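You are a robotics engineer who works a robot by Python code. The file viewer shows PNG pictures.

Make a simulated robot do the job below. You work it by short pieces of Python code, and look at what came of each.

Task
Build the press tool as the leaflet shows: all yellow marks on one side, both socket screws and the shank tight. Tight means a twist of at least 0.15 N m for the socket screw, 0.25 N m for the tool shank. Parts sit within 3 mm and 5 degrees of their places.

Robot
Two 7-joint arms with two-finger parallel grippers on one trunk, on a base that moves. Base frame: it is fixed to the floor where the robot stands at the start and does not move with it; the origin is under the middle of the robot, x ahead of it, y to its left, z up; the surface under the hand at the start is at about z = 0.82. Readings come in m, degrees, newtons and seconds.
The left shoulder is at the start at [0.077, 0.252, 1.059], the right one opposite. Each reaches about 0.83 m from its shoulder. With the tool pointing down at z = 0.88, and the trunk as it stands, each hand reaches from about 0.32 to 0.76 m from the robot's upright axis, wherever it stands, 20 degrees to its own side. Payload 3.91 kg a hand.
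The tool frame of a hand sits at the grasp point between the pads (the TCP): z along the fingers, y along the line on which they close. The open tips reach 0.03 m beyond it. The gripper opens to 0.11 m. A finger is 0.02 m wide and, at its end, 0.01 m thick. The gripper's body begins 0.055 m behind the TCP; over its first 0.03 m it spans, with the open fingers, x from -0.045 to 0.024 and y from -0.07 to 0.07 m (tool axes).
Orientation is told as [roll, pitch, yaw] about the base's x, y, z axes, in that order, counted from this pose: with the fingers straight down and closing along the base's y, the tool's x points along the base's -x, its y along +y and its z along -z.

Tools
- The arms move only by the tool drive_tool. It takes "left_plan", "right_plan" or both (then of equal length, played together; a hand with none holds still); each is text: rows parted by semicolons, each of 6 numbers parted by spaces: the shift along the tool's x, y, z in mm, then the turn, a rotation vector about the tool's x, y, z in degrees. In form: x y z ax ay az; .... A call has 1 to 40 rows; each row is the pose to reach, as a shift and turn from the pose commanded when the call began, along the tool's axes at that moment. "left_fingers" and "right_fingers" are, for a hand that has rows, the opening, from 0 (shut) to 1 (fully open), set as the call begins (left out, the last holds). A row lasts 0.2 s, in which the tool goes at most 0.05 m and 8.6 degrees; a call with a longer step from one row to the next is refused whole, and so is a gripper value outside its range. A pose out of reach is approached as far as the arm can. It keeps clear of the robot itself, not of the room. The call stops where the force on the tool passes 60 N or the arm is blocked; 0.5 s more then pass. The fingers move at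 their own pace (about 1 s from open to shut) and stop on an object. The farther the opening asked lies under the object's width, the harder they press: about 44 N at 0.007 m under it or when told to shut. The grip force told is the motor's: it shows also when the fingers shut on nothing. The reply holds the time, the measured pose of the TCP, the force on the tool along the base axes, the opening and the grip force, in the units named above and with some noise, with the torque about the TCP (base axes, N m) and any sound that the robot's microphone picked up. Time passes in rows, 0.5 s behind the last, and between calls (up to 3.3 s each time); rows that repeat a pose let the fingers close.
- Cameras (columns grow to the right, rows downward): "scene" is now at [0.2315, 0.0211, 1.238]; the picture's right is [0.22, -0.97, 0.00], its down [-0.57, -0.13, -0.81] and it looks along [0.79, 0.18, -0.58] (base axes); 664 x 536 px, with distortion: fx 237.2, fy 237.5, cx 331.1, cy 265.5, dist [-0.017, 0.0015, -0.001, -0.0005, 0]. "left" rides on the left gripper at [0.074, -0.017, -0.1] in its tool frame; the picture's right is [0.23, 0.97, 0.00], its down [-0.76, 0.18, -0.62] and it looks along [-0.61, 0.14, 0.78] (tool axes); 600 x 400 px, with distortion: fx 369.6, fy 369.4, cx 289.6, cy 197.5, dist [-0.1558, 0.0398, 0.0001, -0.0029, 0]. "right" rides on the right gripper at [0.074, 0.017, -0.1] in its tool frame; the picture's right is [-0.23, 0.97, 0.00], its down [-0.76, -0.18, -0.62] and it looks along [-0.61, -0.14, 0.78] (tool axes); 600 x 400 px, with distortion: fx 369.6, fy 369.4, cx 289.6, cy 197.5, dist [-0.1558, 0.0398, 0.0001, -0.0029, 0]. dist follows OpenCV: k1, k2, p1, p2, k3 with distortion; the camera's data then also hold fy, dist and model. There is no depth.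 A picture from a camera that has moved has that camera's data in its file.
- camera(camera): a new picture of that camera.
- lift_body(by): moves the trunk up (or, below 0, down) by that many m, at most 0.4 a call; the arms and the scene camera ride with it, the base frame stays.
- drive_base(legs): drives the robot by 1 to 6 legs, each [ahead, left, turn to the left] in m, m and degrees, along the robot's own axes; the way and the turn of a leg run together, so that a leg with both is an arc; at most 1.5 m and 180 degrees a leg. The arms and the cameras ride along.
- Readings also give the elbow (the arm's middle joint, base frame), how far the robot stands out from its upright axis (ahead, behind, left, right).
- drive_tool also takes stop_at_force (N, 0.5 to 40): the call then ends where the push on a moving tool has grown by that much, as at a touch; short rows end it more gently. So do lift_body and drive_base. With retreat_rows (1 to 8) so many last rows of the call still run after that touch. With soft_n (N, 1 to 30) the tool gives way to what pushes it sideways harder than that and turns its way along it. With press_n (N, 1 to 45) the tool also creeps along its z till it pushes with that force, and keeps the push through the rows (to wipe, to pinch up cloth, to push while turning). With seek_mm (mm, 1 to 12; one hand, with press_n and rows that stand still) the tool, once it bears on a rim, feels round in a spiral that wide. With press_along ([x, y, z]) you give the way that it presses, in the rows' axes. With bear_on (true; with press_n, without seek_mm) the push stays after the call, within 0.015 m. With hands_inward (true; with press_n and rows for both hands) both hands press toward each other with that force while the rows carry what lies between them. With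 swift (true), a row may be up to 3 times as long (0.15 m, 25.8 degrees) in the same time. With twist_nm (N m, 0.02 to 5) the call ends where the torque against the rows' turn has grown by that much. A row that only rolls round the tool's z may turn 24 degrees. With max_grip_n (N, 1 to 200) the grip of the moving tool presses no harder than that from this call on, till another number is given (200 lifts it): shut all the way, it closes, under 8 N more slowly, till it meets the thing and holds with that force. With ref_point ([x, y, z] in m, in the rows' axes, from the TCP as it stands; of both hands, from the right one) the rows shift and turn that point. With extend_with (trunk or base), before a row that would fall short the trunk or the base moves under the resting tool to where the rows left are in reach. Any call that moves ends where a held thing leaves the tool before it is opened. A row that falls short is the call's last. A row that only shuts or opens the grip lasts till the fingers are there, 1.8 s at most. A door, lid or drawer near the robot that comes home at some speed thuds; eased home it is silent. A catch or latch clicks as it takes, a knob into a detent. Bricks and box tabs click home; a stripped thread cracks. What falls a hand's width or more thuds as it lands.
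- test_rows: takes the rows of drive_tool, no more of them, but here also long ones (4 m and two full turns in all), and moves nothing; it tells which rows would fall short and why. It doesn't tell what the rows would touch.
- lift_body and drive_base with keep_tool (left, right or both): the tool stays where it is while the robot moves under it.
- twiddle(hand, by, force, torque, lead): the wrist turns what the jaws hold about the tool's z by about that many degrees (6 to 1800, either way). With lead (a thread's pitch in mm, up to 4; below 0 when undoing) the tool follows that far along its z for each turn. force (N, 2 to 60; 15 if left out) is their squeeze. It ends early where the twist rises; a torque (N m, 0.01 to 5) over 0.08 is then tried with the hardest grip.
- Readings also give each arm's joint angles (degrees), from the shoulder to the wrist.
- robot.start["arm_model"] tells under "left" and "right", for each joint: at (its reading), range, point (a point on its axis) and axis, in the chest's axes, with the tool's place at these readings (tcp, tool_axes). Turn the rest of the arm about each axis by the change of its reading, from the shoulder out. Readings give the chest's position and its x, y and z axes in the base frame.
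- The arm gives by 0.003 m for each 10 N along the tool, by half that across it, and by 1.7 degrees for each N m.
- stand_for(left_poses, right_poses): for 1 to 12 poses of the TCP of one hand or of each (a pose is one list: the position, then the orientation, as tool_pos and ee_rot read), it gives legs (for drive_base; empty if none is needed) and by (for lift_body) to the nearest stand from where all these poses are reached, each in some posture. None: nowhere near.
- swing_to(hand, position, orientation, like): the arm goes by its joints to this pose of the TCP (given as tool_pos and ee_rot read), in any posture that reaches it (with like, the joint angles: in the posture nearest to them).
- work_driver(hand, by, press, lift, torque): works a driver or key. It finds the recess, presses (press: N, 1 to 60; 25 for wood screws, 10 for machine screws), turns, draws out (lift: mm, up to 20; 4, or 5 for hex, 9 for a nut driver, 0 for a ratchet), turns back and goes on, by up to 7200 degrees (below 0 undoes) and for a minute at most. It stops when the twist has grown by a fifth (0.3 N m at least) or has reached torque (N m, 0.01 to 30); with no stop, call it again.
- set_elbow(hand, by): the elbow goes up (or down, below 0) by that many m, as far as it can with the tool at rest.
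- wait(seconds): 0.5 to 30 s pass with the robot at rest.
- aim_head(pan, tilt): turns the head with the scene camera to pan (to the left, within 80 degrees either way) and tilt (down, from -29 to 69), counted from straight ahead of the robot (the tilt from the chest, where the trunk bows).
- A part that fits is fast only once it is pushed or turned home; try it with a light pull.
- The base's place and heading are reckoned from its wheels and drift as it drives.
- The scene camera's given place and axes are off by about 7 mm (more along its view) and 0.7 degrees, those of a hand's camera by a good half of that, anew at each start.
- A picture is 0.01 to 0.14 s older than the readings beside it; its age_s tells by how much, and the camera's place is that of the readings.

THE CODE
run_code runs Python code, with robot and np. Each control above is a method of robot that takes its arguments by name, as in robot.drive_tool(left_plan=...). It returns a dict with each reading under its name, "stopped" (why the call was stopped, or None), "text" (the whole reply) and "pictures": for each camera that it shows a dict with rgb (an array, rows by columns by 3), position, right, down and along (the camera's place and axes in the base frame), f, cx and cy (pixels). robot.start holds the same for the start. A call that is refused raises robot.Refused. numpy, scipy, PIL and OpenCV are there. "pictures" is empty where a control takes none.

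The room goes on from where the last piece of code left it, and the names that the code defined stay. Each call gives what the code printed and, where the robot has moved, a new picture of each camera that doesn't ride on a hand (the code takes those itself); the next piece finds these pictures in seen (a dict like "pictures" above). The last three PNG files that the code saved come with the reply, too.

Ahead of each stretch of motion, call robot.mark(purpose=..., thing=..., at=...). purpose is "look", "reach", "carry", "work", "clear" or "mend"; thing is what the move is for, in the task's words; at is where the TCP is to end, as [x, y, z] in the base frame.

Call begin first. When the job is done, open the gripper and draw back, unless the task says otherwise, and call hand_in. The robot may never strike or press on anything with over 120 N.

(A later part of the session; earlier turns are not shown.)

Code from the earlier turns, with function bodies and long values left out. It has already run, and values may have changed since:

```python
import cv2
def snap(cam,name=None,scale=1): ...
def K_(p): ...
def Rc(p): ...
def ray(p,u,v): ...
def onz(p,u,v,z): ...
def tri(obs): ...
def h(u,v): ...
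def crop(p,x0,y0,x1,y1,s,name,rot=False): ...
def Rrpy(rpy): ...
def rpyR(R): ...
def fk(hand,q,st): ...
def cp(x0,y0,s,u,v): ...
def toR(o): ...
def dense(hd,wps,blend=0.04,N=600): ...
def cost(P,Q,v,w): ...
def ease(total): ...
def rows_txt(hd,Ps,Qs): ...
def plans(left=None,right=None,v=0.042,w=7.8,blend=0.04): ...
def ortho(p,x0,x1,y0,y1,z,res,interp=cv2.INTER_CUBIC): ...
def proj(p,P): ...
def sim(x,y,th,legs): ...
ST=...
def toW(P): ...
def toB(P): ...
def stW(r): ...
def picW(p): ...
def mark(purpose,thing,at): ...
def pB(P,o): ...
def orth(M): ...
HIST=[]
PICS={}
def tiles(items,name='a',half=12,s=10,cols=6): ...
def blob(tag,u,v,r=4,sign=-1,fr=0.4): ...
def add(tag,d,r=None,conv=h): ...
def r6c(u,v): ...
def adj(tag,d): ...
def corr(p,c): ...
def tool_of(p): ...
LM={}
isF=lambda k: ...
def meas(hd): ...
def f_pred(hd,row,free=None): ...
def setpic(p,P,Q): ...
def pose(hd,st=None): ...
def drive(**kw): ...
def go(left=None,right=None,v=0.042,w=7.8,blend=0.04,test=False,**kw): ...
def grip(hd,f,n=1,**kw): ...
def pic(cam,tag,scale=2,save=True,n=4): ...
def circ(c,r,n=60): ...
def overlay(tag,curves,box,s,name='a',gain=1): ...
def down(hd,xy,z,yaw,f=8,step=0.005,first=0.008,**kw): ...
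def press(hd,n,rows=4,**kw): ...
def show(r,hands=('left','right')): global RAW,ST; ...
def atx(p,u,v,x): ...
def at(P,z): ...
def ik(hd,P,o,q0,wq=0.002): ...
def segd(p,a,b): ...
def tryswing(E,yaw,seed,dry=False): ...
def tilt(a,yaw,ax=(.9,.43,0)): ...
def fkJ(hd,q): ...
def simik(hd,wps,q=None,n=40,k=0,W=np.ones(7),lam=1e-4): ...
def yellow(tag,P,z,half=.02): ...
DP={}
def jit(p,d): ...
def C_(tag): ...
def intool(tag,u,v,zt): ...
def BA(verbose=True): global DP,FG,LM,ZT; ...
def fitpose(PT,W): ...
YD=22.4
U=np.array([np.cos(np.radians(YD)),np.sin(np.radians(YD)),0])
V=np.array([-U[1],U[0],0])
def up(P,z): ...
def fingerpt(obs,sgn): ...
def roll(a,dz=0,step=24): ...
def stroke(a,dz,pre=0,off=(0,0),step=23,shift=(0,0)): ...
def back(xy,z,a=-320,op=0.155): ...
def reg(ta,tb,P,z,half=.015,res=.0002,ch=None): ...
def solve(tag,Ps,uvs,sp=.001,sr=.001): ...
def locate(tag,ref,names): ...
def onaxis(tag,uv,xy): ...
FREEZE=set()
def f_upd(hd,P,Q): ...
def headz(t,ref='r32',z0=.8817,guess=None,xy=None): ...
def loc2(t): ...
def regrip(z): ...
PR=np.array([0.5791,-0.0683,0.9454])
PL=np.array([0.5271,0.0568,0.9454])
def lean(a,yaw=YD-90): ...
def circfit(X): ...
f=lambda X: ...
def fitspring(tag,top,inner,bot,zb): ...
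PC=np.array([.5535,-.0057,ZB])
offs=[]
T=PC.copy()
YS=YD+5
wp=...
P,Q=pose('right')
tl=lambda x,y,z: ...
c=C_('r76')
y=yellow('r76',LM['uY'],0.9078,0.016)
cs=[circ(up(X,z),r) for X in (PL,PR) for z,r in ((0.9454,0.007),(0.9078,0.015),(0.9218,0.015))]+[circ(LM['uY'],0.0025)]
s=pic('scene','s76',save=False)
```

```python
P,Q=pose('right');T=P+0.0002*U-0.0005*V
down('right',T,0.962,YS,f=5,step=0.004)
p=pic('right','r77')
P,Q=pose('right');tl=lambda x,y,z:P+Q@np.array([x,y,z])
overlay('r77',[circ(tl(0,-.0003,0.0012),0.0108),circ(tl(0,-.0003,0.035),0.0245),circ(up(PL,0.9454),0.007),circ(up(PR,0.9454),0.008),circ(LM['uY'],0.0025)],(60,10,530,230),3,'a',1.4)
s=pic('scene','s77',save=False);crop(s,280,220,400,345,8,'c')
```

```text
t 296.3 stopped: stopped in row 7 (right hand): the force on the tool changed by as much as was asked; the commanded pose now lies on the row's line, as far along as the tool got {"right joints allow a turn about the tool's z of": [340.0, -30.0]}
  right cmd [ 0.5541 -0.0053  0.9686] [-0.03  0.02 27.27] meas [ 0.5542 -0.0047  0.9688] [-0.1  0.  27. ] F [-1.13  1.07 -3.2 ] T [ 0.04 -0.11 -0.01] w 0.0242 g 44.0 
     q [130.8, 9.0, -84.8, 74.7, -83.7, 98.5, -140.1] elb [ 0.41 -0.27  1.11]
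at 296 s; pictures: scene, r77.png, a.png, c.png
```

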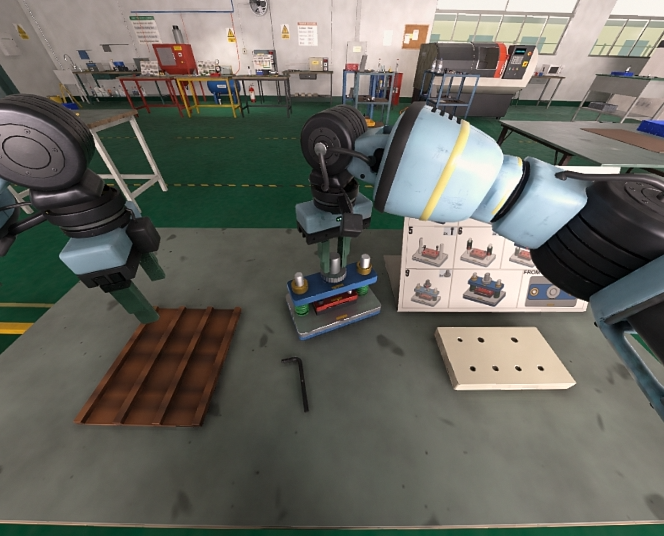

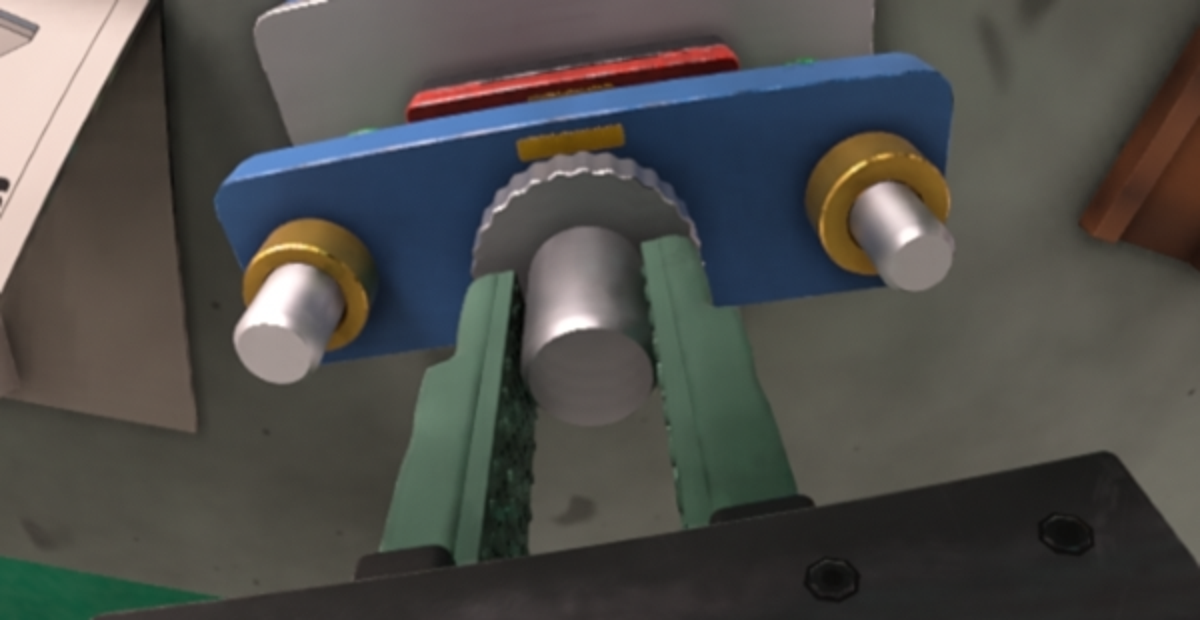

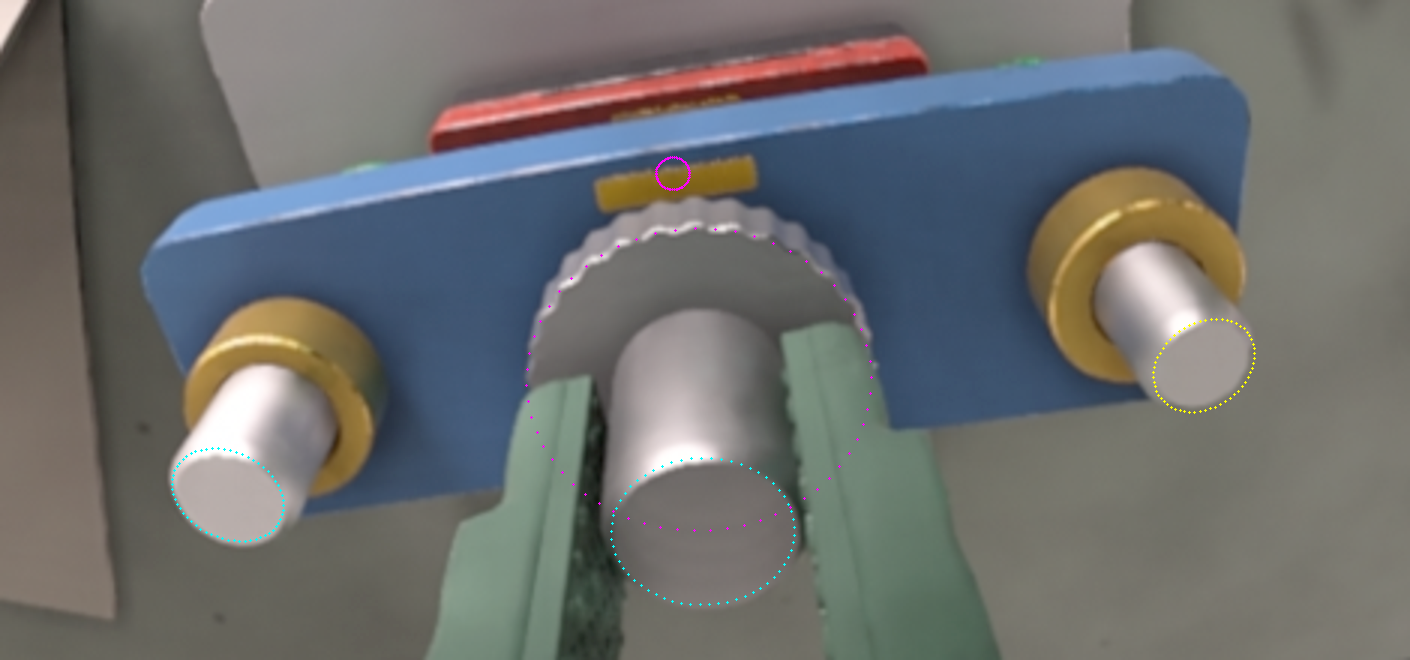

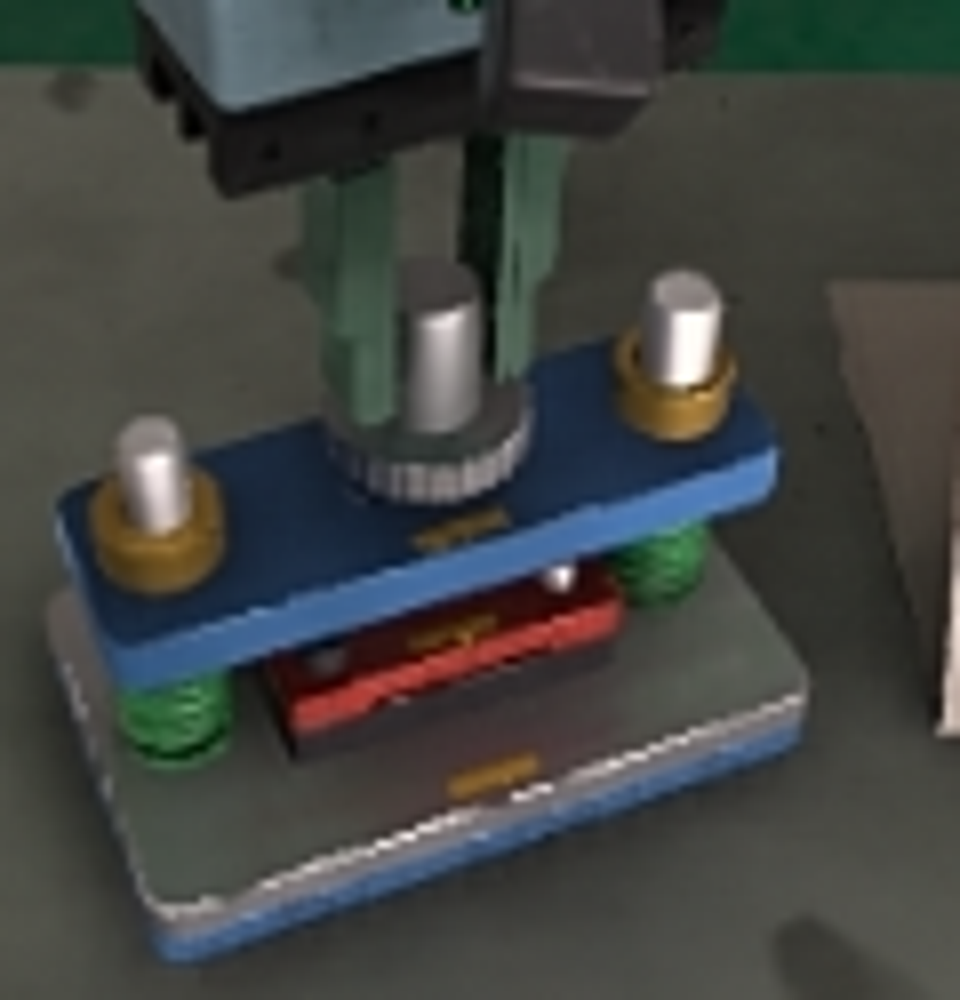

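```python
P,Q=pose('right')
mark('work','tool shank',up(P,0.9626))
FREEZE.add('right')
down('right',P,0.9646,Q,f=9,step=0.002)
p=pic('right','r78',save=False)
for t in ('r77','r78'):
    c=C_(t);y=yellow(t,LM['uY'],0.9078,0.016);d=onz(c,*y,0.9078)-LM['uY'];print(t,y,d@U*1e3,d@V*1e3)
```

```text
t 297.0 stopped: None {"right joints allow a turn about the tool's z of": [340.0, -30.0]}
  right cmd [ 0.5541 -0.0053  0.9646] [-0.03  0.02 27.27] meas [ 0.5544 -0.0048  0.9691] [-0.  -0.2 27.1] F [-1.77 -1.34  4.7 ] T [ 0.01 -0.13  0.02] w 0.0242 g 43.9 
     q [130.8, 9.0, -84.8, 74.8, -83.8, 98.4, -140.1] elb [ 0.41 -0.27  1.11]
r77 [284.5517  70.885 ] 1.6289135007108182 0.059508452028290436
r78 [284.419   70.9342] 0.28473328724252117 0.23018030727870703
at 297 s; pictures: scene
```

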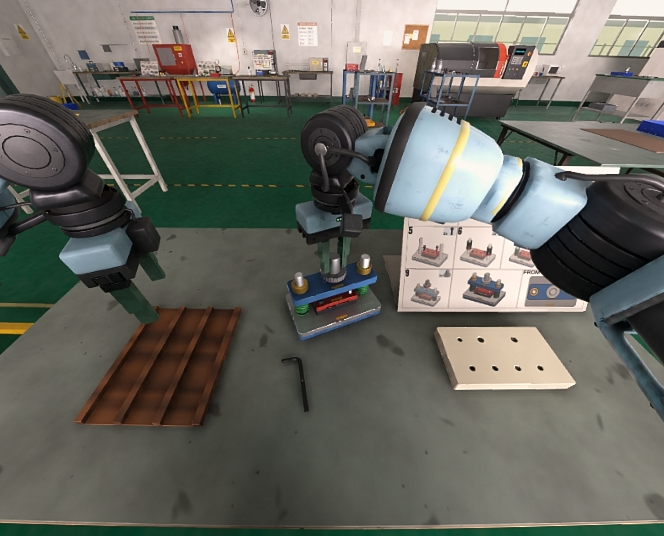

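```python
SC=pose('right')[0].copy();print(SC)
drive(right_plan=stroke(320,0.5,step=22.5),twist_nm=0.3)
p=pic('right','r79')
print(ST.keys())
```

```text
[ 0.5541 -0.0053  0.9646]
t 301.1 stopped: None {"right joints allow a turn about the tool's z of": [20.0, -350.0]}
  right cmd [ 0.5533 -0.0059  0.9641] [-0.01  0.03 67.27] meas [ 0.5542 -0.0054  0.9673] [ 0.2 -0.  67.4] F [-2.2   0.05  5.7 ] T [-0.02  0.01  0.  ] w 0.0242 g 43.5 
     q [150.5, 5.4, -115.9, 74.6, -56.0, 77.9, 171.9] elb [ 0.38 -0.25  1.21]
dict_keys(['stopped', 'text', 'clock', 'left_tool_pos', 'left_ee_rot', 'left_force', 'left_torque', 'left_grip_width', 'left_finger_force', 'left_joint angles', 'left_elbow', 'right_tool_pos', 'right_ee_rot', 'right_force', 'right_torque', 'right_grip_width', 'right_finger_force', 'right_joint angles', 'right_elbow', "right joints allow a turn about the tool's z of", 'trunk travel left (down, up)', 'robot x, y, heading', 'stands out', 'chest position', 'chest axes', 'head pan, tilt', 'stops so far', 'left_read', 'right_read'])
at 301 s; pictures: scene, r79.png
```

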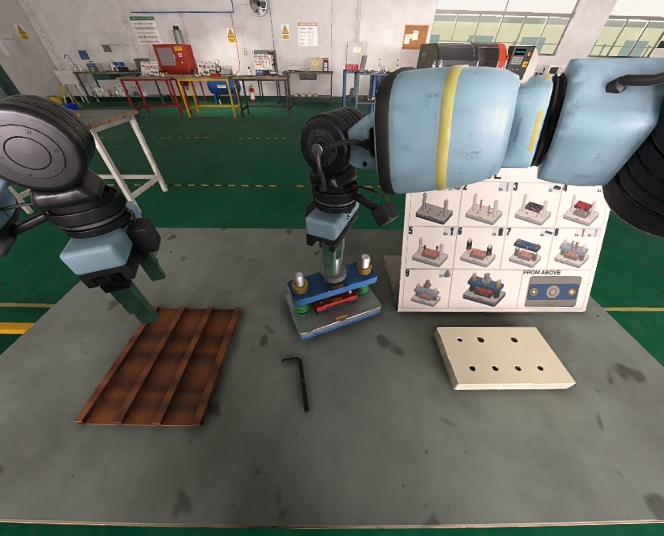

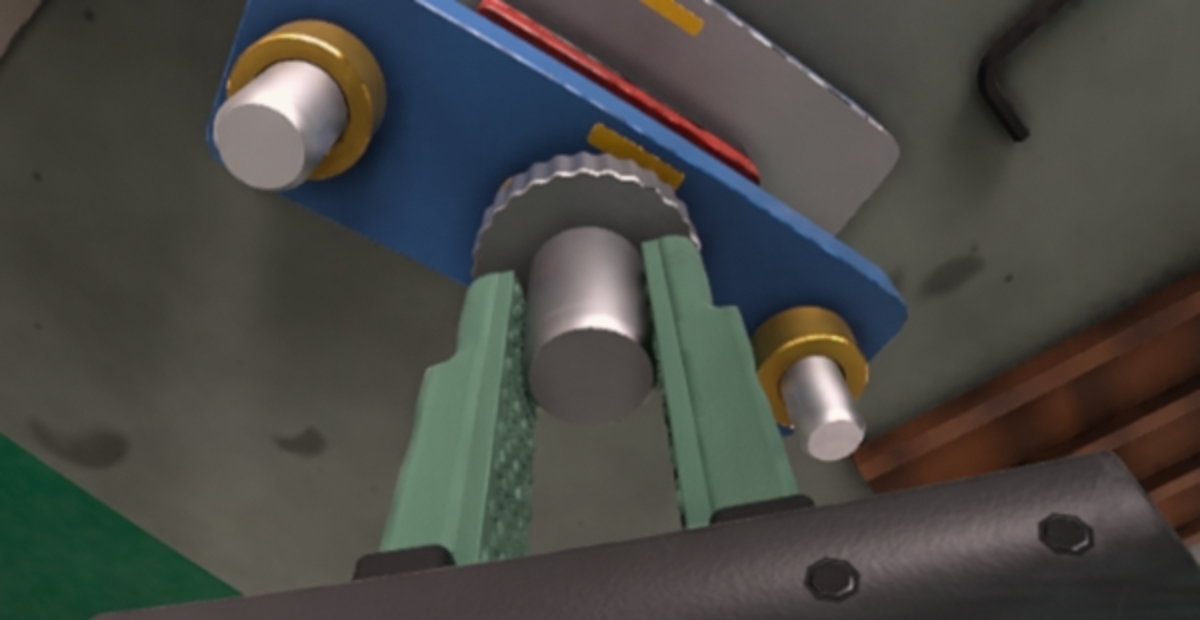

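```python
def edgefit(tag,X,r,w=0.0015,n=48,ch=None):
    # centre of a circular edge near X (radius r), seen in picture tag
    c=C_(tag);g=cv2.GaussianBlur(PICS[tag]['rgb'].astype(np.float32),(0,0),0.5);pts=[]
    for a in np.linspace(0,2*np.pi,n,endpoint=False):
        rs=np.linspace(r-w,r+w,31);Ps=X+np.outer(rs,[np.cos(a),np.sin(a),0]);uv=proj(c,Ps).astype(np.float32)
        v=cv2.remap(g,uv[None,:,0],uv[None,:,1],cv2.INTER_CUBIC)[0];d=np.linalg.norm(v[2:]-v[:-2],axis=1);pts.append(Ps[1+d.argmax()])
    return np.array(pts)
for t in ('r78','r79'):
    DP[t]=np.array([0,0,0.004 if t=='r78' else 0.0032,0,0,0]);c=C_(t)
    cs=[circ(up(PL,0.9454),0.0065),circ(up(PR,0.9454),0.008)]+[circ(up(X,z),r) for X in (PL,PR) for z,r in ((0.9078,0.015),(0.9218,0.015))]+[circ(LM['uY'],0.0025),circ(LM['hY'],0.0025)]
    overlay(t,cs,(90,0,500,240),4,'a' if t=='r78' else 'b',1.3)
```

```text
at 301 s; pictures: a.png, b.png
```

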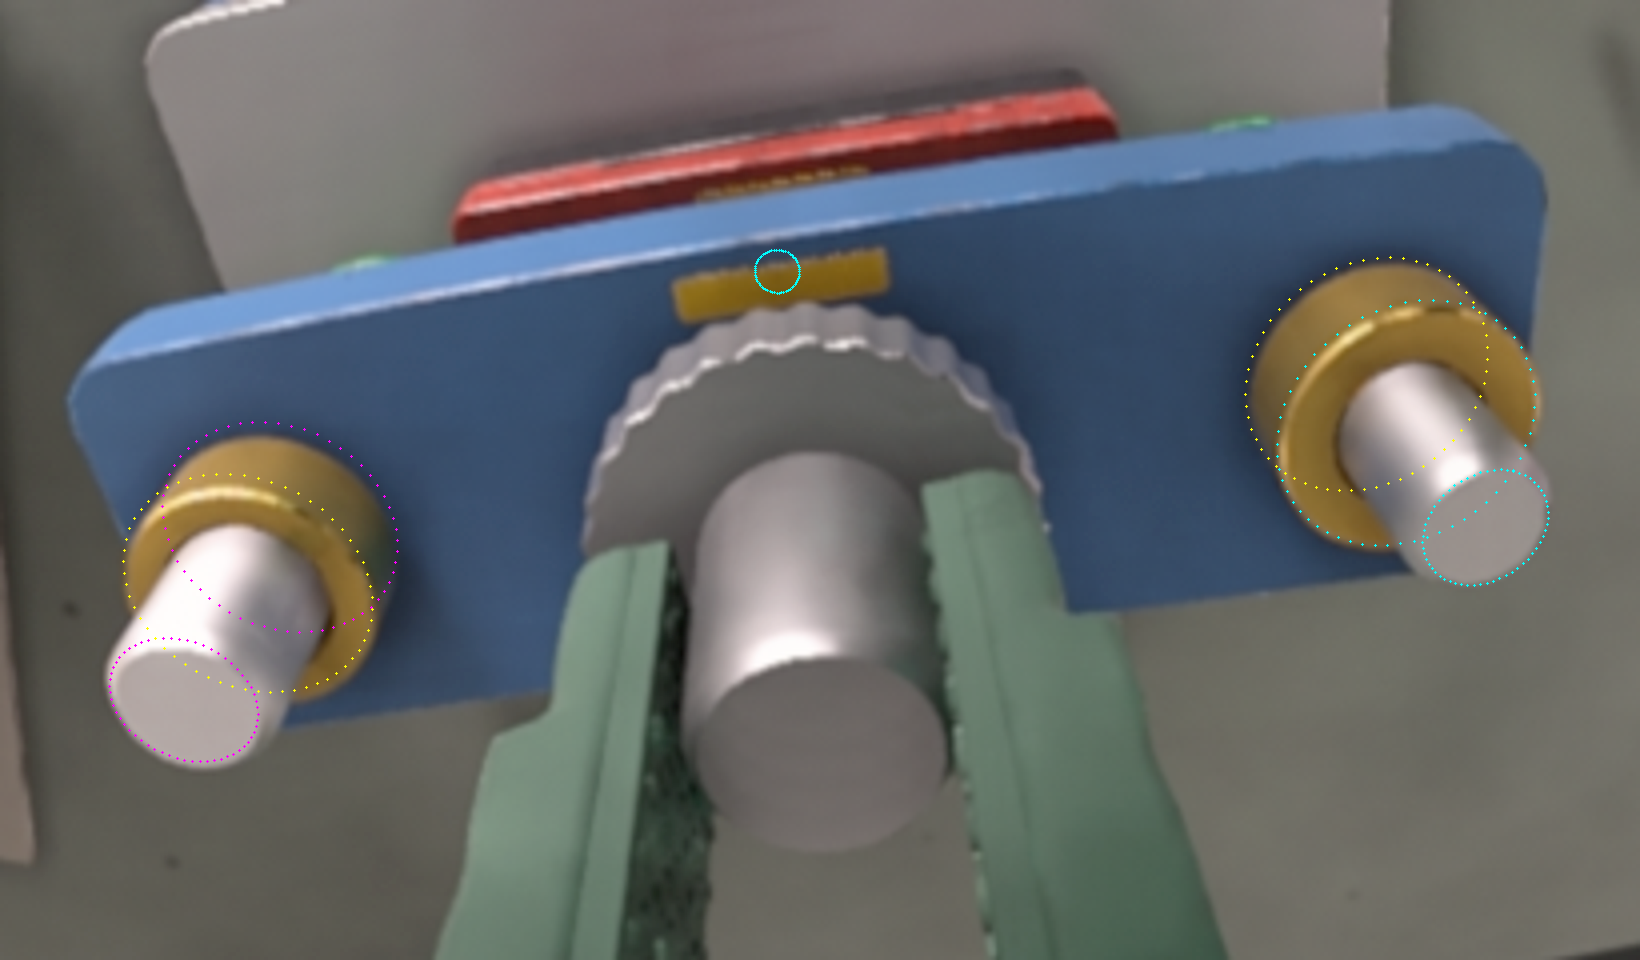

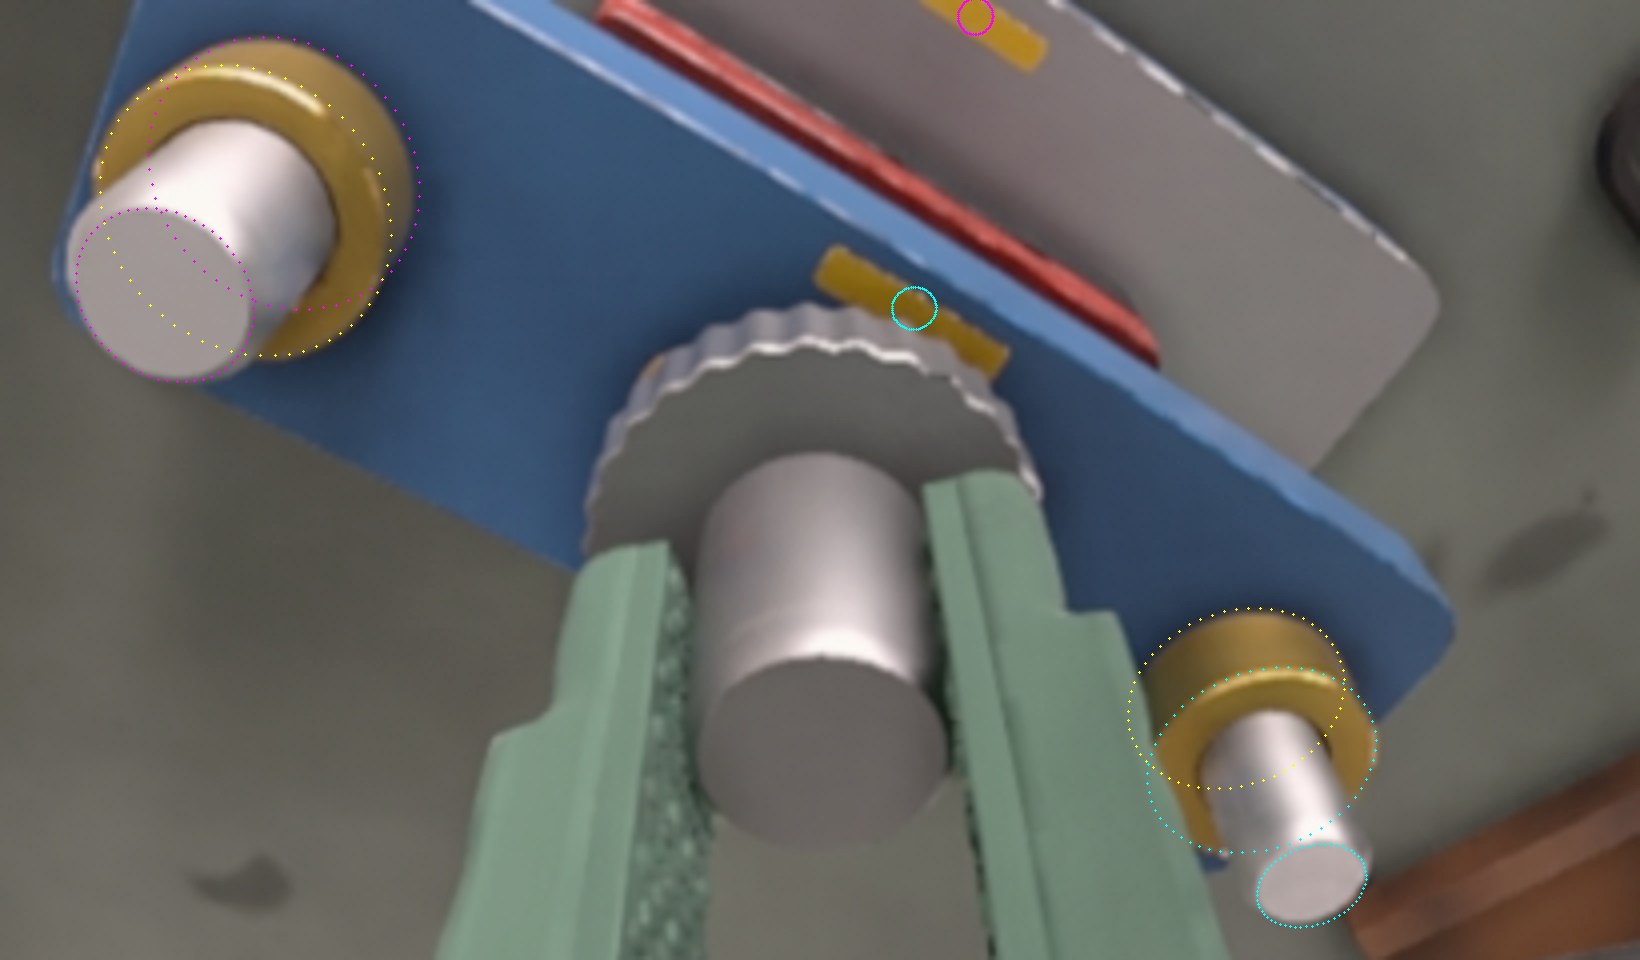

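```python
drive(right_plan='0 0 -5.5 0 0 0')
p=pic('right','r80',save=False)
for t in ('r79','r80'):
    print(t,blob(t,131,73,r=20,sign=1))
a=PICS['r79']['rgb'][0:110,95:200].astype(np.float32).mean(2);b=PICS['r80']['rgb'][0:110,95:200].astype(np.float32).mean(2)
print(cv2.findTransformECC(a,b,np.eye(2,3,dtype=np.float32),cv2.MOTION_TRANSLATION,(3,200,1e-6),None,1))
```

```text
t 301.6 stopped: None {"right joints allow a turn about the tool's z of": [20.0, -350.0]}
  right cmd [ 0.5533 -0.0059  0.9696] [-0.01  0.03 67.27] meas [ 0.5548 -0.0052  0.9669] [ 0.4  0.1 67.5] F [-1.91  0.55 -7.6 ] T [0.02 0.04 0.  ] w 0.0242 g 44.5 
     q [150.5, 5.4, -115.8, 74.6, -55.9, 78.1, 171.9] elb [ 0.38 -0.25  1.21]
r79 (np.float64(143.30562025535608), np.float64(44.95059780137923))
r80 (np.float64(143.64236705540225), np.float64(44.58696733435117))
(0.997014928799427, array([[ 1.    ,  0.    ,  0.197 ],
       [ 0.    ,  1.    , -0.1659]], dtype=float32))
at 302 s; pictures: scene
```

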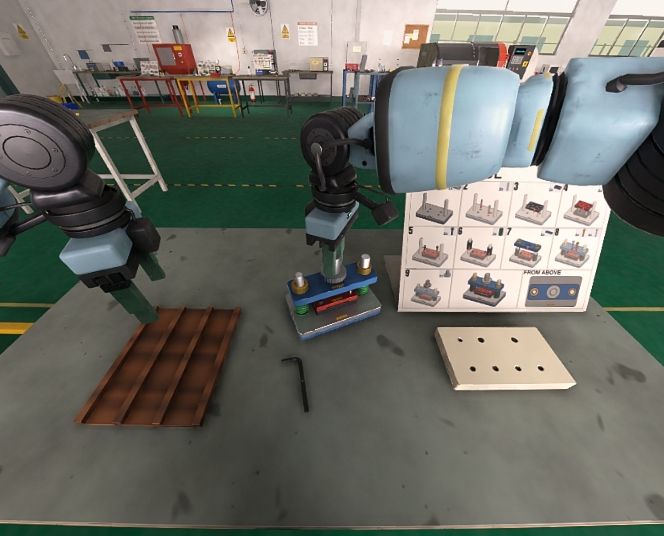

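```python
def cycle(dxy,z,a=335,tw=0.3):
    P,Q=pose('right');back(P[:2]+dxy,z,-a,0.30)
    grip('right',0)
    if ST['right_finger_force']<35: grip('right',0)
    return drive(right_plan=stroke(a,1.5*a/360,pre=0.7,step=22.5),twist_nm=tw)
cycle(np.array([-0.0005,0]),0.9665)
p=pic('right','r81')
```

```text
t 302.3 stopped: None {"right joints allow a turn about the tool's z of": [20.0, -350.0]}
  right cmd [ 0.5528 -0.0059  0.9665] [-0.01  0.03 67.27] meas [ 0.555  -0.0053  0.9674] [-0.1 -0.2 67.4] F [0.78 0.82 0.4 ] T [-0.02  0.01  0.01] w 0.0335 g 0.0 
     q [150.7, 5.5, -115.9, 75.0, -56.3, 77.7, 172.2] elb [ 0.38 -0.25  1.21]
t 305.7 stopped: None {"right joints allow a turn about the tool's z of": [350.0, -10.0]}
  right cmd [ 0.5528 -0.0059  0.9665] [-0.02  0.02 42.27] meas [ 0.5528 -0.0049  0.9666] [ 0.  -0.1 42.5] F [0.78 0.82 0.5 ] T [0.02 0.   0.  ] w 0.0335 g 0.1 
     q [132.6, 9.2, -87.7, 75.0, -81.4, 96.2, -155.6] elb [ 0.41 -0.28  1.12]
t 306.3 stopped: None {'right_mean force': array([ 0.12, -0.13,  0.19]), "right joints allow a turn about the tool's z of": [350.0, -10.0]}
  right cmd [ 0.5528 -0.0059  0.9665] [-0.02  0.02 42.27] meas [ 0.5529 -0.005   0.9667] [-0.  -0.1 42.4] F [ 0.51 -0.29 -0.1 ] T [-0.03  0.01 -0.04] w 0.0242 g 43.9 
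     q [132.7, 9.2, -87.7, 75.0, -81.4, 96.3, -155.6] elb [ 0.41 -0.28  1.12]
t 310.0 stopped: None {"right joints allow a turn about the tool's z of": [0.0, -350.0]}
  right cmd [ 0.5528 -0.0059  0.9644] [-0.01  0.03 67.27] meas [ 0.5536 -0.0052  0.9655] [ 0.  -0.2 67.3] F [ 0.19  0.5  -0.7 ] T [0.01 0.04 0.03] w 0.0242 g 43.9 
     q [150.1, 5.8, -114.9, 75.1, -57.3, 78.2, 172.9] elb [ 0.38 -0.26  1.2 ]
at 310 s; pictures: scene, r81.png
```

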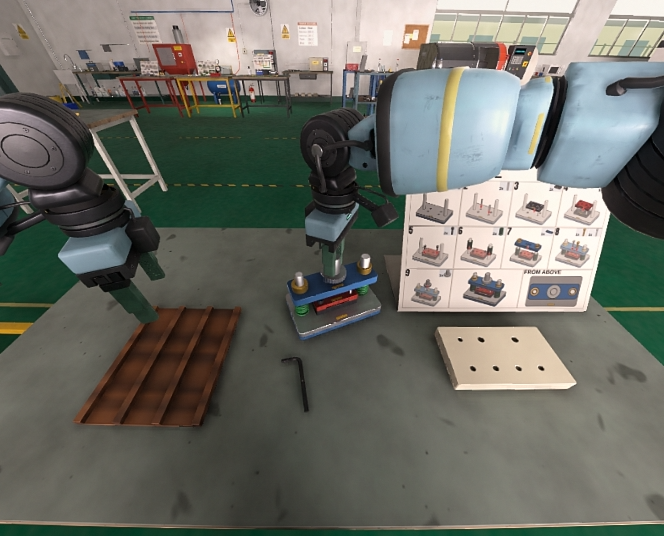

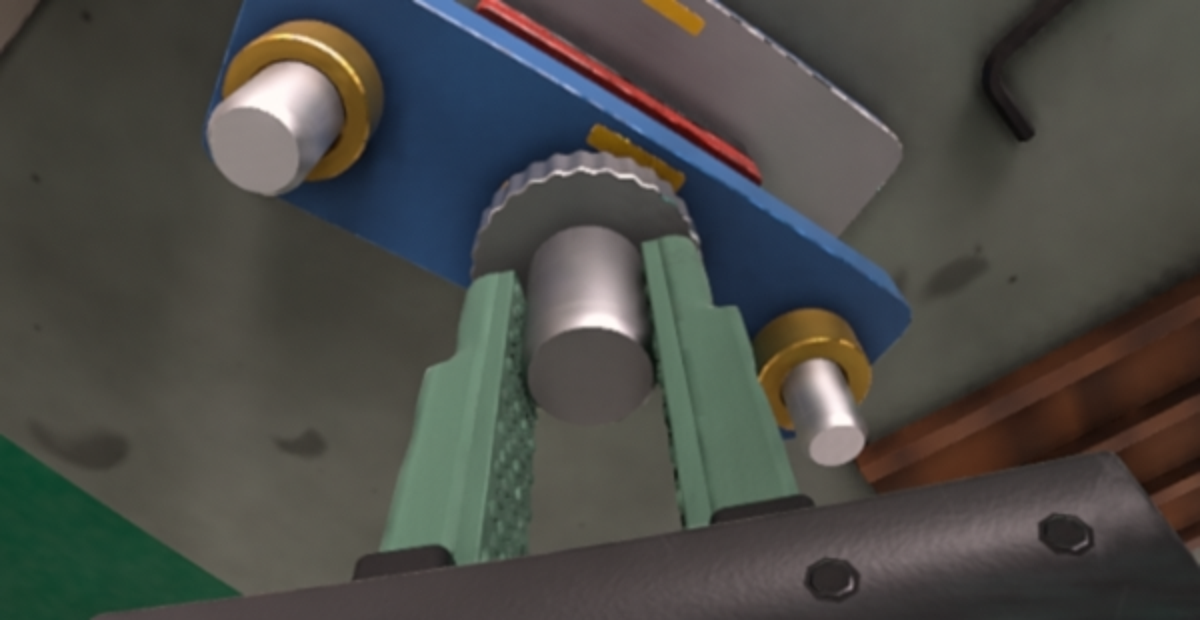

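```python
def cycle(dxy,z,a=330,ab=335,tw=0.25,g=28):
    P,Q=pose('right');back(P[:2]+dxy,z,-ab,0.30)
    grip('right',0,max_grip_n=g)
    if ST['right_finger_force']<g*.8: grip('right',0)
    return drive(right_plan=stroke(a,2.0*a/360,pre=0.5,step=22.5),twist_nm=tw)
cycle(np.zeros(2),pose('right')[0][2])
p=pic('right','r82')
```

```text
t 310.5 stopped: None {'right_mean force': array([ 0.2 ,  0.15, -0.07]), "right joints allow a turn about the tool's z of": [0.0, -350.0]}
  right cmd [ 0.5528 -0.0059  0.9644] [-0.01  0.03 67.27] meas [ 0.5535 -0.0052  0.9655] [ 0.1 -0.2 67.2] F [0.1 0.1 0.5] T [-0.03  0.03  0.03] w 0.0335 g 0.0 
     q [150.0, 5.8, -114.9, 75.1, -57.3, 78.2, 172.9] elb [ 0.38 -0.26  1.2 ]
t 314.2 stopped: None {"right joints allow a turn about the tool's z of": [350.0, -10.0]}
  right cmd [ 0.5528 -0.0059  0.9644] [-0.02  0.02 42.27] meas [ 0.5549 -0.0055  0.9654] [-0.1  0.2 42.4] F [-0.13  1.3  -0.2 ] T [ 0.01  0.01 -0.04] w 0.0335 g 0.0 
     q [132.0, 9.0, -87.2, 74.7, -82.0, 96.8, -155.7] elb [ 0.41 -0.27  1.12]
t 314.9 stopped: None {'right_mean force': array([-0.85,  0.2 , -0.03]), "right joints allow a turn about the tool's z of": [350.0, -10.0]}
  right cmd [ 0.5528 -0.0059  0.9644] [-0.02  0.02 42.27] meas [ 0.5548 -0.0053  0.9653] [ 0.   0.1 42.4] F [0.1 0.2 0. ] T [ 0.01 -0.03 -0.01] w 0.0245 g 26.1 
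     q [131.9, 9.0, -87.2, 74.7, -82.0, 96.7, -155.7] elb [ 0.41 -0.27  1.12]
t 318.7 stopped: None {"right joints allow a turn about the tool's z of": [20.0, -340.0]}
  right cmd [ 0.5535 -0.0039  0.9621] [-0.01  0.03 72.27] meas [ 0.5538 -0.0049  0.964 ] [-0.   0.1 72. ] F [ 0.42 -0.69  3.2 ] T [-0.02  0.04  0.  ] w 0.0245 g 26.9 
     q [149.0, 5.9, -114.0, 74.9, -58.5, 78.9, 168.6] elb [ 0.38 -0.26  1.2 ]
at 319 s; pictures: scene, r82.png
```

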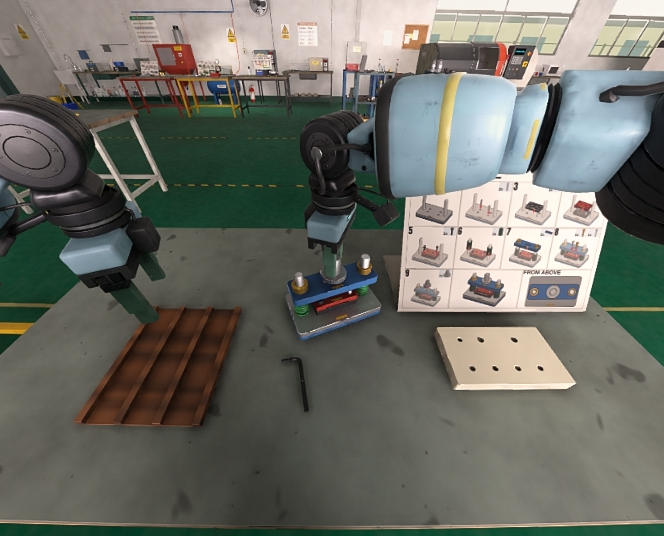

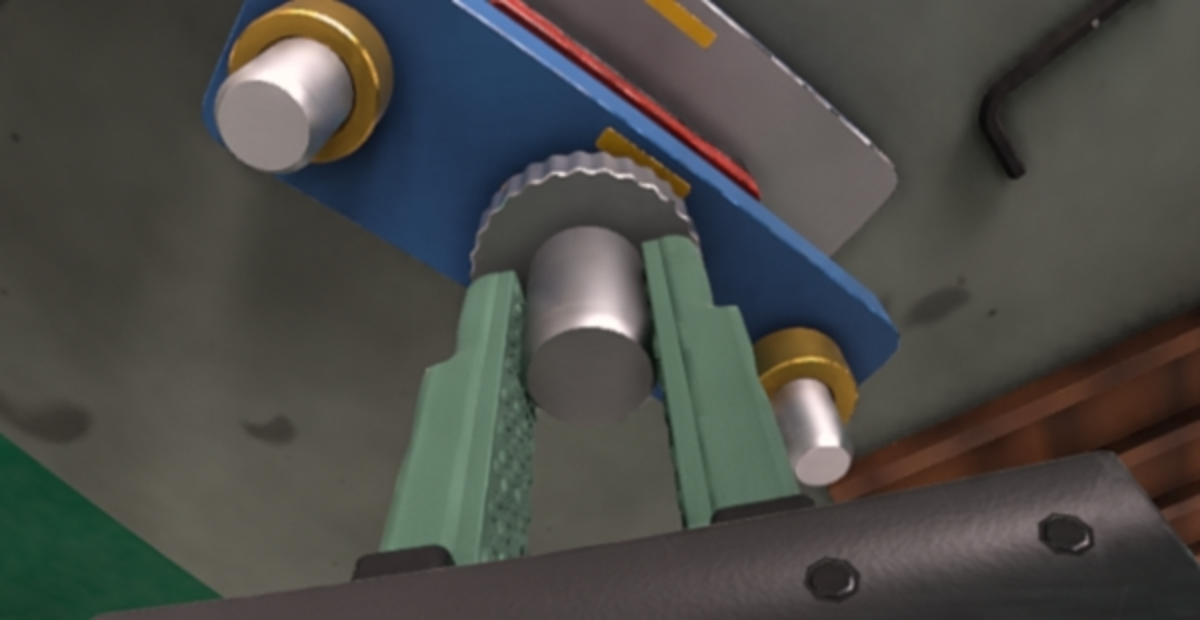

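```python
def cycle(dxy,z,a=330,ab=330,tw=0.25,g=28):
    P,Q=pose('right');back(P[:2]+dxy,z,-ab,0.30)
    grip('right',0,max_grip_n=g)
    if ST['right_finger_force']<g*.8: grip('right',0)
    return drive(right_plan=stroke(a,1.5*a/360,pre=0.4,step=22.5),twist_nm=tw)
cycle(np.zeros(2),pose('right')[0][2]+0.001)
p=pic('right','r83');print(ST['text'])
```

```text
t 319.3 stopped: None {"right joints allow a turn about the tool's z of": [20.0, -340.0]}
  right cmd [ 0.5535 -0.0039  0.9631] [-0.01  0.03 72.27] meas [ 0.5532 -0.0053  0.9636] [ 0.1  0.1 72.4] F [0.9  0.02 0.6 ] T [0.01 0.   0.01] w 0.0327 g 0.1 
     q [148.9, 5.9, -113.9, 75.0, -58.6, 78.9, 168.3] elb [ 0.38 -0.26  1.2 ]
t 322.7 stopped: None {"right joints allow a turn about the tool's z of": [350.0, -10.0]}
  right cmd [ 0.5535 -0.0039  0.9631] [-0.02  0.02 42.27] meas [ 0.5554 -0.0053  0.9641] [-0.2  0.1 42.5] F [ 0.82 -0.98 -0.1 ] T [-0.01  0.01  0.03] w 0.0327 g 0.1 
     q [132.1, 9.1, -87.4, 74.9, -81.9, 96.5, -155.8] elb [ 0.41 -0.28  1.12]
t 323.6 stopped: None {'right_mean force': array([-0.12,  0.12, -0.11]), "right joints allow a turn about the tool's z of": [350.0, -10.0]}
  right cmd [ 0.5535 -0.0039  0.9631] [-0.02  0.02 42.27] meas [ 0.5542 -0.0055  0.9636] [-0.1  0.2 42.2] F [-0.49 -0.61  0.3 ] T [-0.03 -0.   -0.02] w 0.0244 g 26.0 
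     q [132.1, 9.1, -87.5, 74.9, -81.9, 96.5, -155.4] elb [ 0.41 -0.28  1.12]
t 327.3 stopped: None {"right joints allow a turn about the tool's z of": [20.0, -340.0]}
  right cmd [ 0.5535 -0.0039  0.9613] [-0.01  0.03 72.27] meas [ 0.5543 -0.005   0.9614] [-0.1  0.2 72.4] F [0.89 0.22 0.7 ] T [ 0.06  0.03 -0.06] w 0.0244 g 26.2 
     q [148.5, 6.2, -113.3, 75.2, -59.3, 79.2, 168.6] elb [ 0.38 -0.26  1.2 ]
clock: 327.3
left_tool_pos: [0.6778, -0.2734, 0.9899]
left_ee_rot: [0.0, -0.1, 111.0]
left_force: [-0.1, 0.2, 0.6]
left_torque: [0.0, -0.02, 0.01]
left_grip_width: 0.079
left_finger_force: 0.1
left_joint angles: [136.2, 55.9, -85.3, 113.6, 103.7, -101.3, -8.5]
left_elbow: [0.8501, -0.5224, 1.1147]
right_tool_pos: [0.5882, 0.0022, 0.9613]
right_ee_rot: [0.0, 0.1, -109.0]
right_force: [-0.9, -0.2, 0.7]
right_torque: [-0.06, -0.03, -0.06]
right_grip_width: 0.0244
right_finger_force: 26.2
right_joint angles: [148.5, 6.2, -113.3, 75.2, -59.3, 79.2, 168.6]
right_elbow: [0.7662, 0.2521, 1.1953]
right joints allow a turn about the tool's z of: [20.0, -340.0]
trunk travel left (down, up): [-0.322, 0.193]
robot x, y, heading: [1.143, -0.0161, 178.6]
stands out: [0.615, 0.312, 0.579, 0.335]
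chest position: [1.0823, -0.0143, 1.07]
chest axes: [[-0.8439, 0.0159, -0.5362], [-0.0189, -0.9998, 0.0], [-0.5361, 0.0102, 0.8441]]
head pan, tilt: [-0.1, 42.1]
stops so far: 1
at 327 s; pictures: scene, r83.png
```

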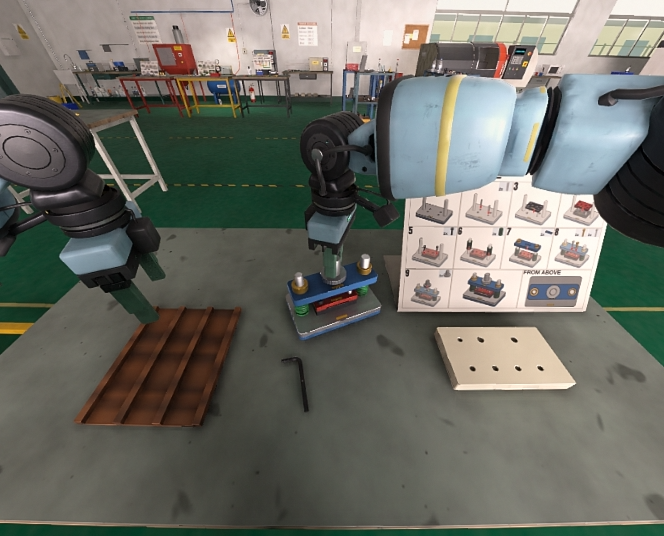

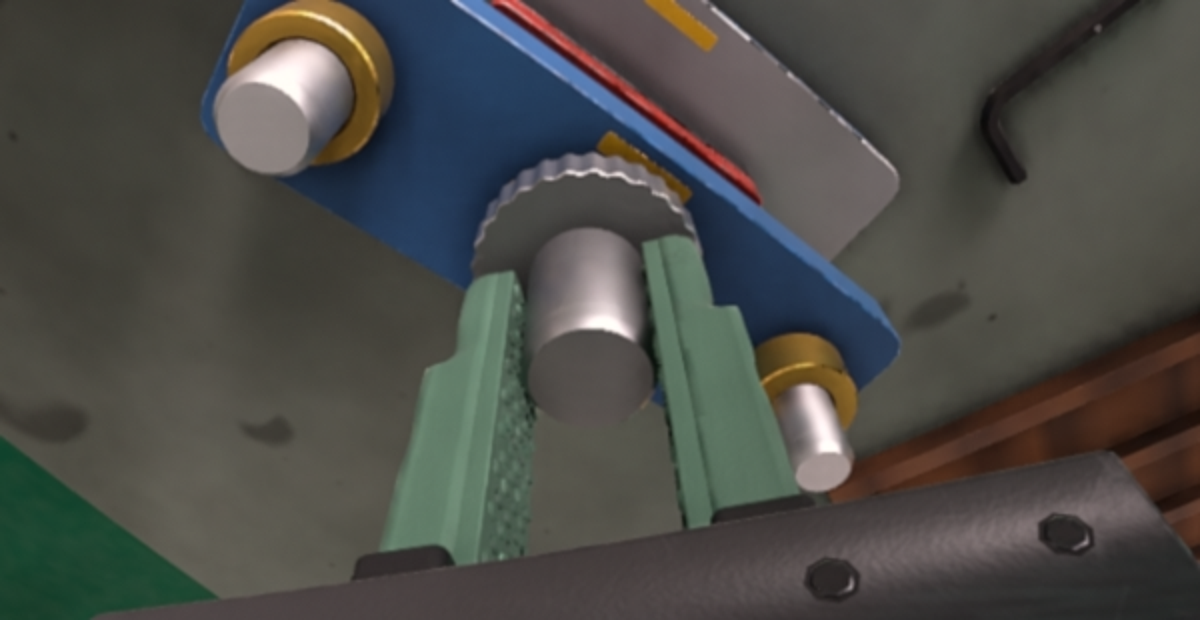

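```python
cycle(np.zeros(2),pose('right')[0][2]+0.0002)
p=pic('right','r84')
```

```text
t 327.8 stopped: None {"right joints allow a turn about the tool's z of": [20.0, -340.0]}
  right cmd [ 0.5535 -0.0039  0.9615] [-0.01  0.03 72.27] meas [ 0.5543 -0.0048  0.9613] [-0.   0.2 72.4] F [ 0.5   0.11 -0.3 ] T [-0.04 -0.01  0.  ] w 0.0327 g 0.1 
     q [148.5, 6.2, -113.2, 75.2, -59.4, 79.2, 168.6] elb [ 0.38 -0.26  1.2 ]
t 331.3 stopped: None {"right joints allow a turn about the tool's z of": [350.0, -10.0]}
  right cmd [ 0.5535 -0.0039  0.9615] [-0.02  0.02 42.27] meas [ 0.5545 -0.0051  0.9622] [-0.  -0.1 42.6] F [ 0.31 -0.39 -0.5 ] T [0. 0. 0.] w 0.0327 g 0.0 
     q [131.4, 9.3, -87.0, 75.3, -82.7, 96.4, -155.6] elb [ 0.41 -0.28  1.11]
t 331.8 stopped: None {'right_mean force': array([ 0.14, -0.1 ,  0.12]), "right joints allow a turn about the tool's z of": [350.0, -10.0]}
  right cmd [ 0.5535 -0.0039  0.9615] [-0.02  0.02 42.27] meas [ 0.5547 -0.0052  0.9622] [-0.1 -0.  42.7] F [ 0.7  -0.08  0.  ] T [ 0.02 -0.03  0.06] w 0.0248 g 18.0 
     q [131.4, 9.2, -87.0, 75.2, -82.7, 96.4, -155.6] elb [ 0.41 -0.28  1.11]
t 332.2 stopped: None {'right_mean force': array([-0.1 , -0.16,  0.02]), "right joints allow a turn about the tool's z of": [350.0, -10.0]}
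  right cmd [ 0.5535 -0.0039  0.9615] [-0.02  0.02 42.27] meas [ 0.5549 -0.0051  0.9621] [-0.2 -0.  42.4] F [-0.29 -0.41 -0.2 ] T [0.   0.   0.03] w 0.0247 g 25.6 
     q [131.4, 9.2, -87.0, 75.2, -82.7, 96.4, -155.2] elb [ 0.41 -0.28  1.11]
t 334.4 stopped: stopped in row 10 (right hand): the torque grew by the amount asked; the commanded pose is now the measured one {"right joints allow a turn about the tool's z of": [180.0, -170.0]}
  right cmd [ 0.5535 -0.0039  0.9597] [   0.      0.   -113.74] meas [ 0.5541 -0.0052  0.9614] [  -0.    -0.2 -113.7] F [-1.82  0.66  0.3 ] T [-0.02  0.05 -0.26] w 0.0248 g 26.2 
     q [137.1, 8.9, -96.0, 75.0, -75.0, 90.4, -0.6] elb [ 0.4  -0.27  1.14]
at 334 s; pictures: scene, r84.png
```

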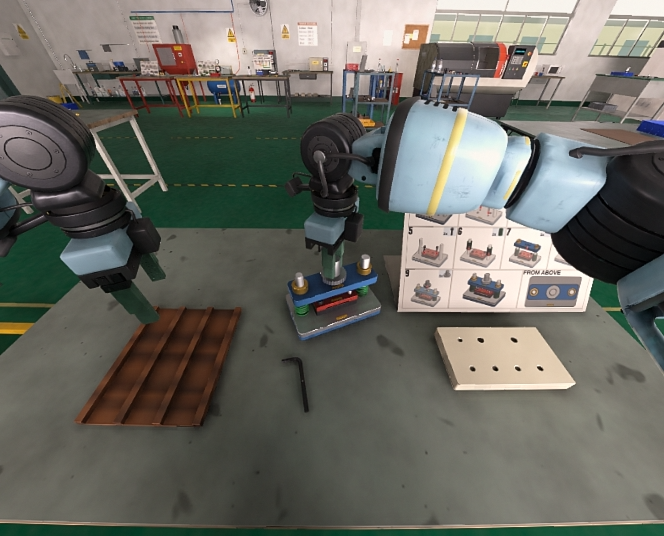

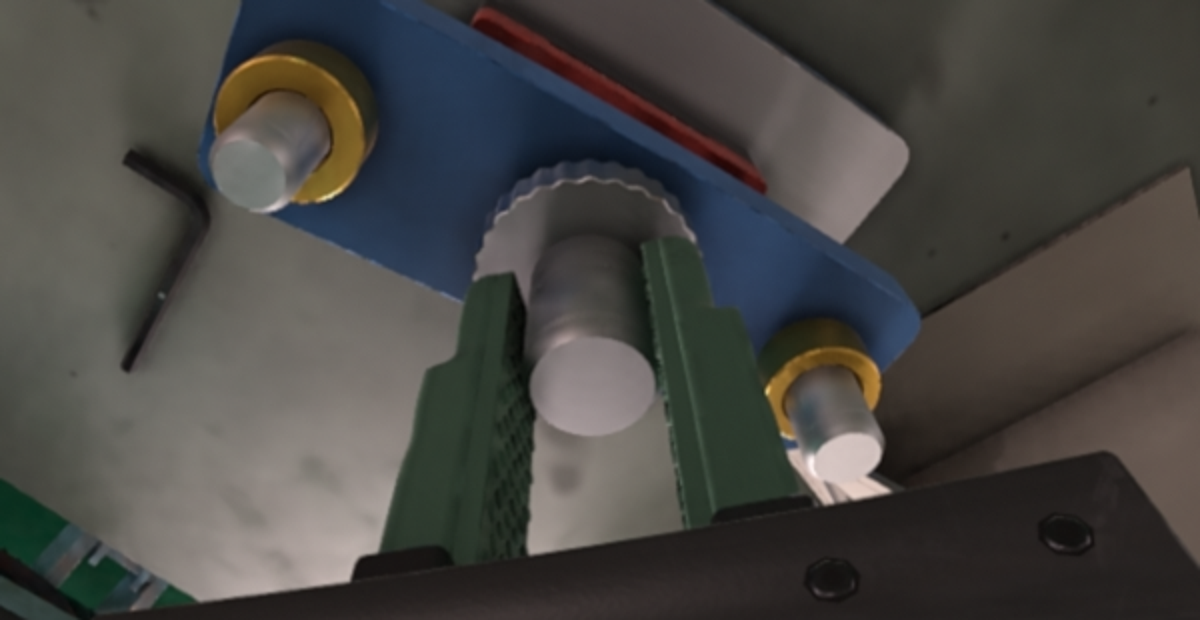

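```python
for r in HIST:
    if abs(r['right_torque'][2])>0.12: print(r['clock'],r['stopped'] and r['stopped'][:60],r['right_torque'],r['right_grip_width'],r['right_finger_force'],r['right_ee_rot'][2])
s=pic('scene','s84',save=False)
def shift(ta,tb,box):
    x0,y0,x1,y1=box;a,b=[cv2.GaussianBlur(PICS[t]['rgb'][y0:y1,x0:x1].astype(np.float32).mean(2),(0,0),.7) for t in (ta,tb)]
    cc,M=cv2.findTransformECC(a,b,np.eye(2,3,dtype=np.float32),cv2.MOTION_TRANSLATION,(3,200,1e-6),None,1);return M[:,2].round(2),round(cc,3)
for b in ((285,320,320,350),(360,295,395,325),(275,350,315,380)): print(shift('s77','s84',b))
```

```text
169.2 None [ 0.   -0.04  0.26] 0.0118 43.7 -154.375
226.7 None [-0.04  0.01  0.23] 0.0114 44.3 -151.678
334.4 stopped in row 10 (right hand): the torque grew by the amoun [-0.02  0.05 -0.26] 0.0248 26.2 -113.743
(array([-0.21,  0.13], dtype=float32), 0.941)
(array([0.07, 0.16], dtype=float32), 0.989)
(array([0.08, 0.12], dtype=float32), 0.988)
at 334 s; pictures: none, as the robot has not moved
```

```python
rows=['0 0 0 0 0 %.1f'%a for a in (1,3,5,7,9,11,13,15,17)]
drive(right_plan='; '.join(rows),right_fingers=0,max_grip_n=200,twist_nm=0.85)
p=pic('right','r85');print([l for l in ST['text'].split('\n') if 'sound' in l or 'heard' in l])
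s=pic('scene','s85',save=False)
for b in ((285,320,320,350),(360,295,395,325),(275,350,315,380)): print(shift('s77','s85',b))
overlay('r84',[],(225,70,365,150),7,'a',1.5);overlay('r85',[],(225,70,365,150),7,'b',1.5)
```

```text
t 337.3 stopped: None {"right joints allow a turn about the tool's z of": [160.0, -190.0]}
  right cmd [ 0.5535 -0.0039  0.9597] [   0.      0.   -130.74] meas [ 0.5538 -0.005   0.9615] [   0.    -0.1 -129.1] F [1.09 0.63 0.2 ] T [-0.    0.02  0.61] w 0.0244 g 43.5 
     q [137.6, 8.9, -96.8, 75.1, -74.3, 89.9, 14.6] elb [ 0.4  -0.27  1.14]
[]
(array([-0.05,  0.1 ], dtype=float32), 0.949)
(array([-0.01,  0.15], dtype=float32), 0.991)
(array([0.04, 0.07], dtype=float32), 0.995)
at 337 s; pictures: scene, r85.png, a.png, b.png
```

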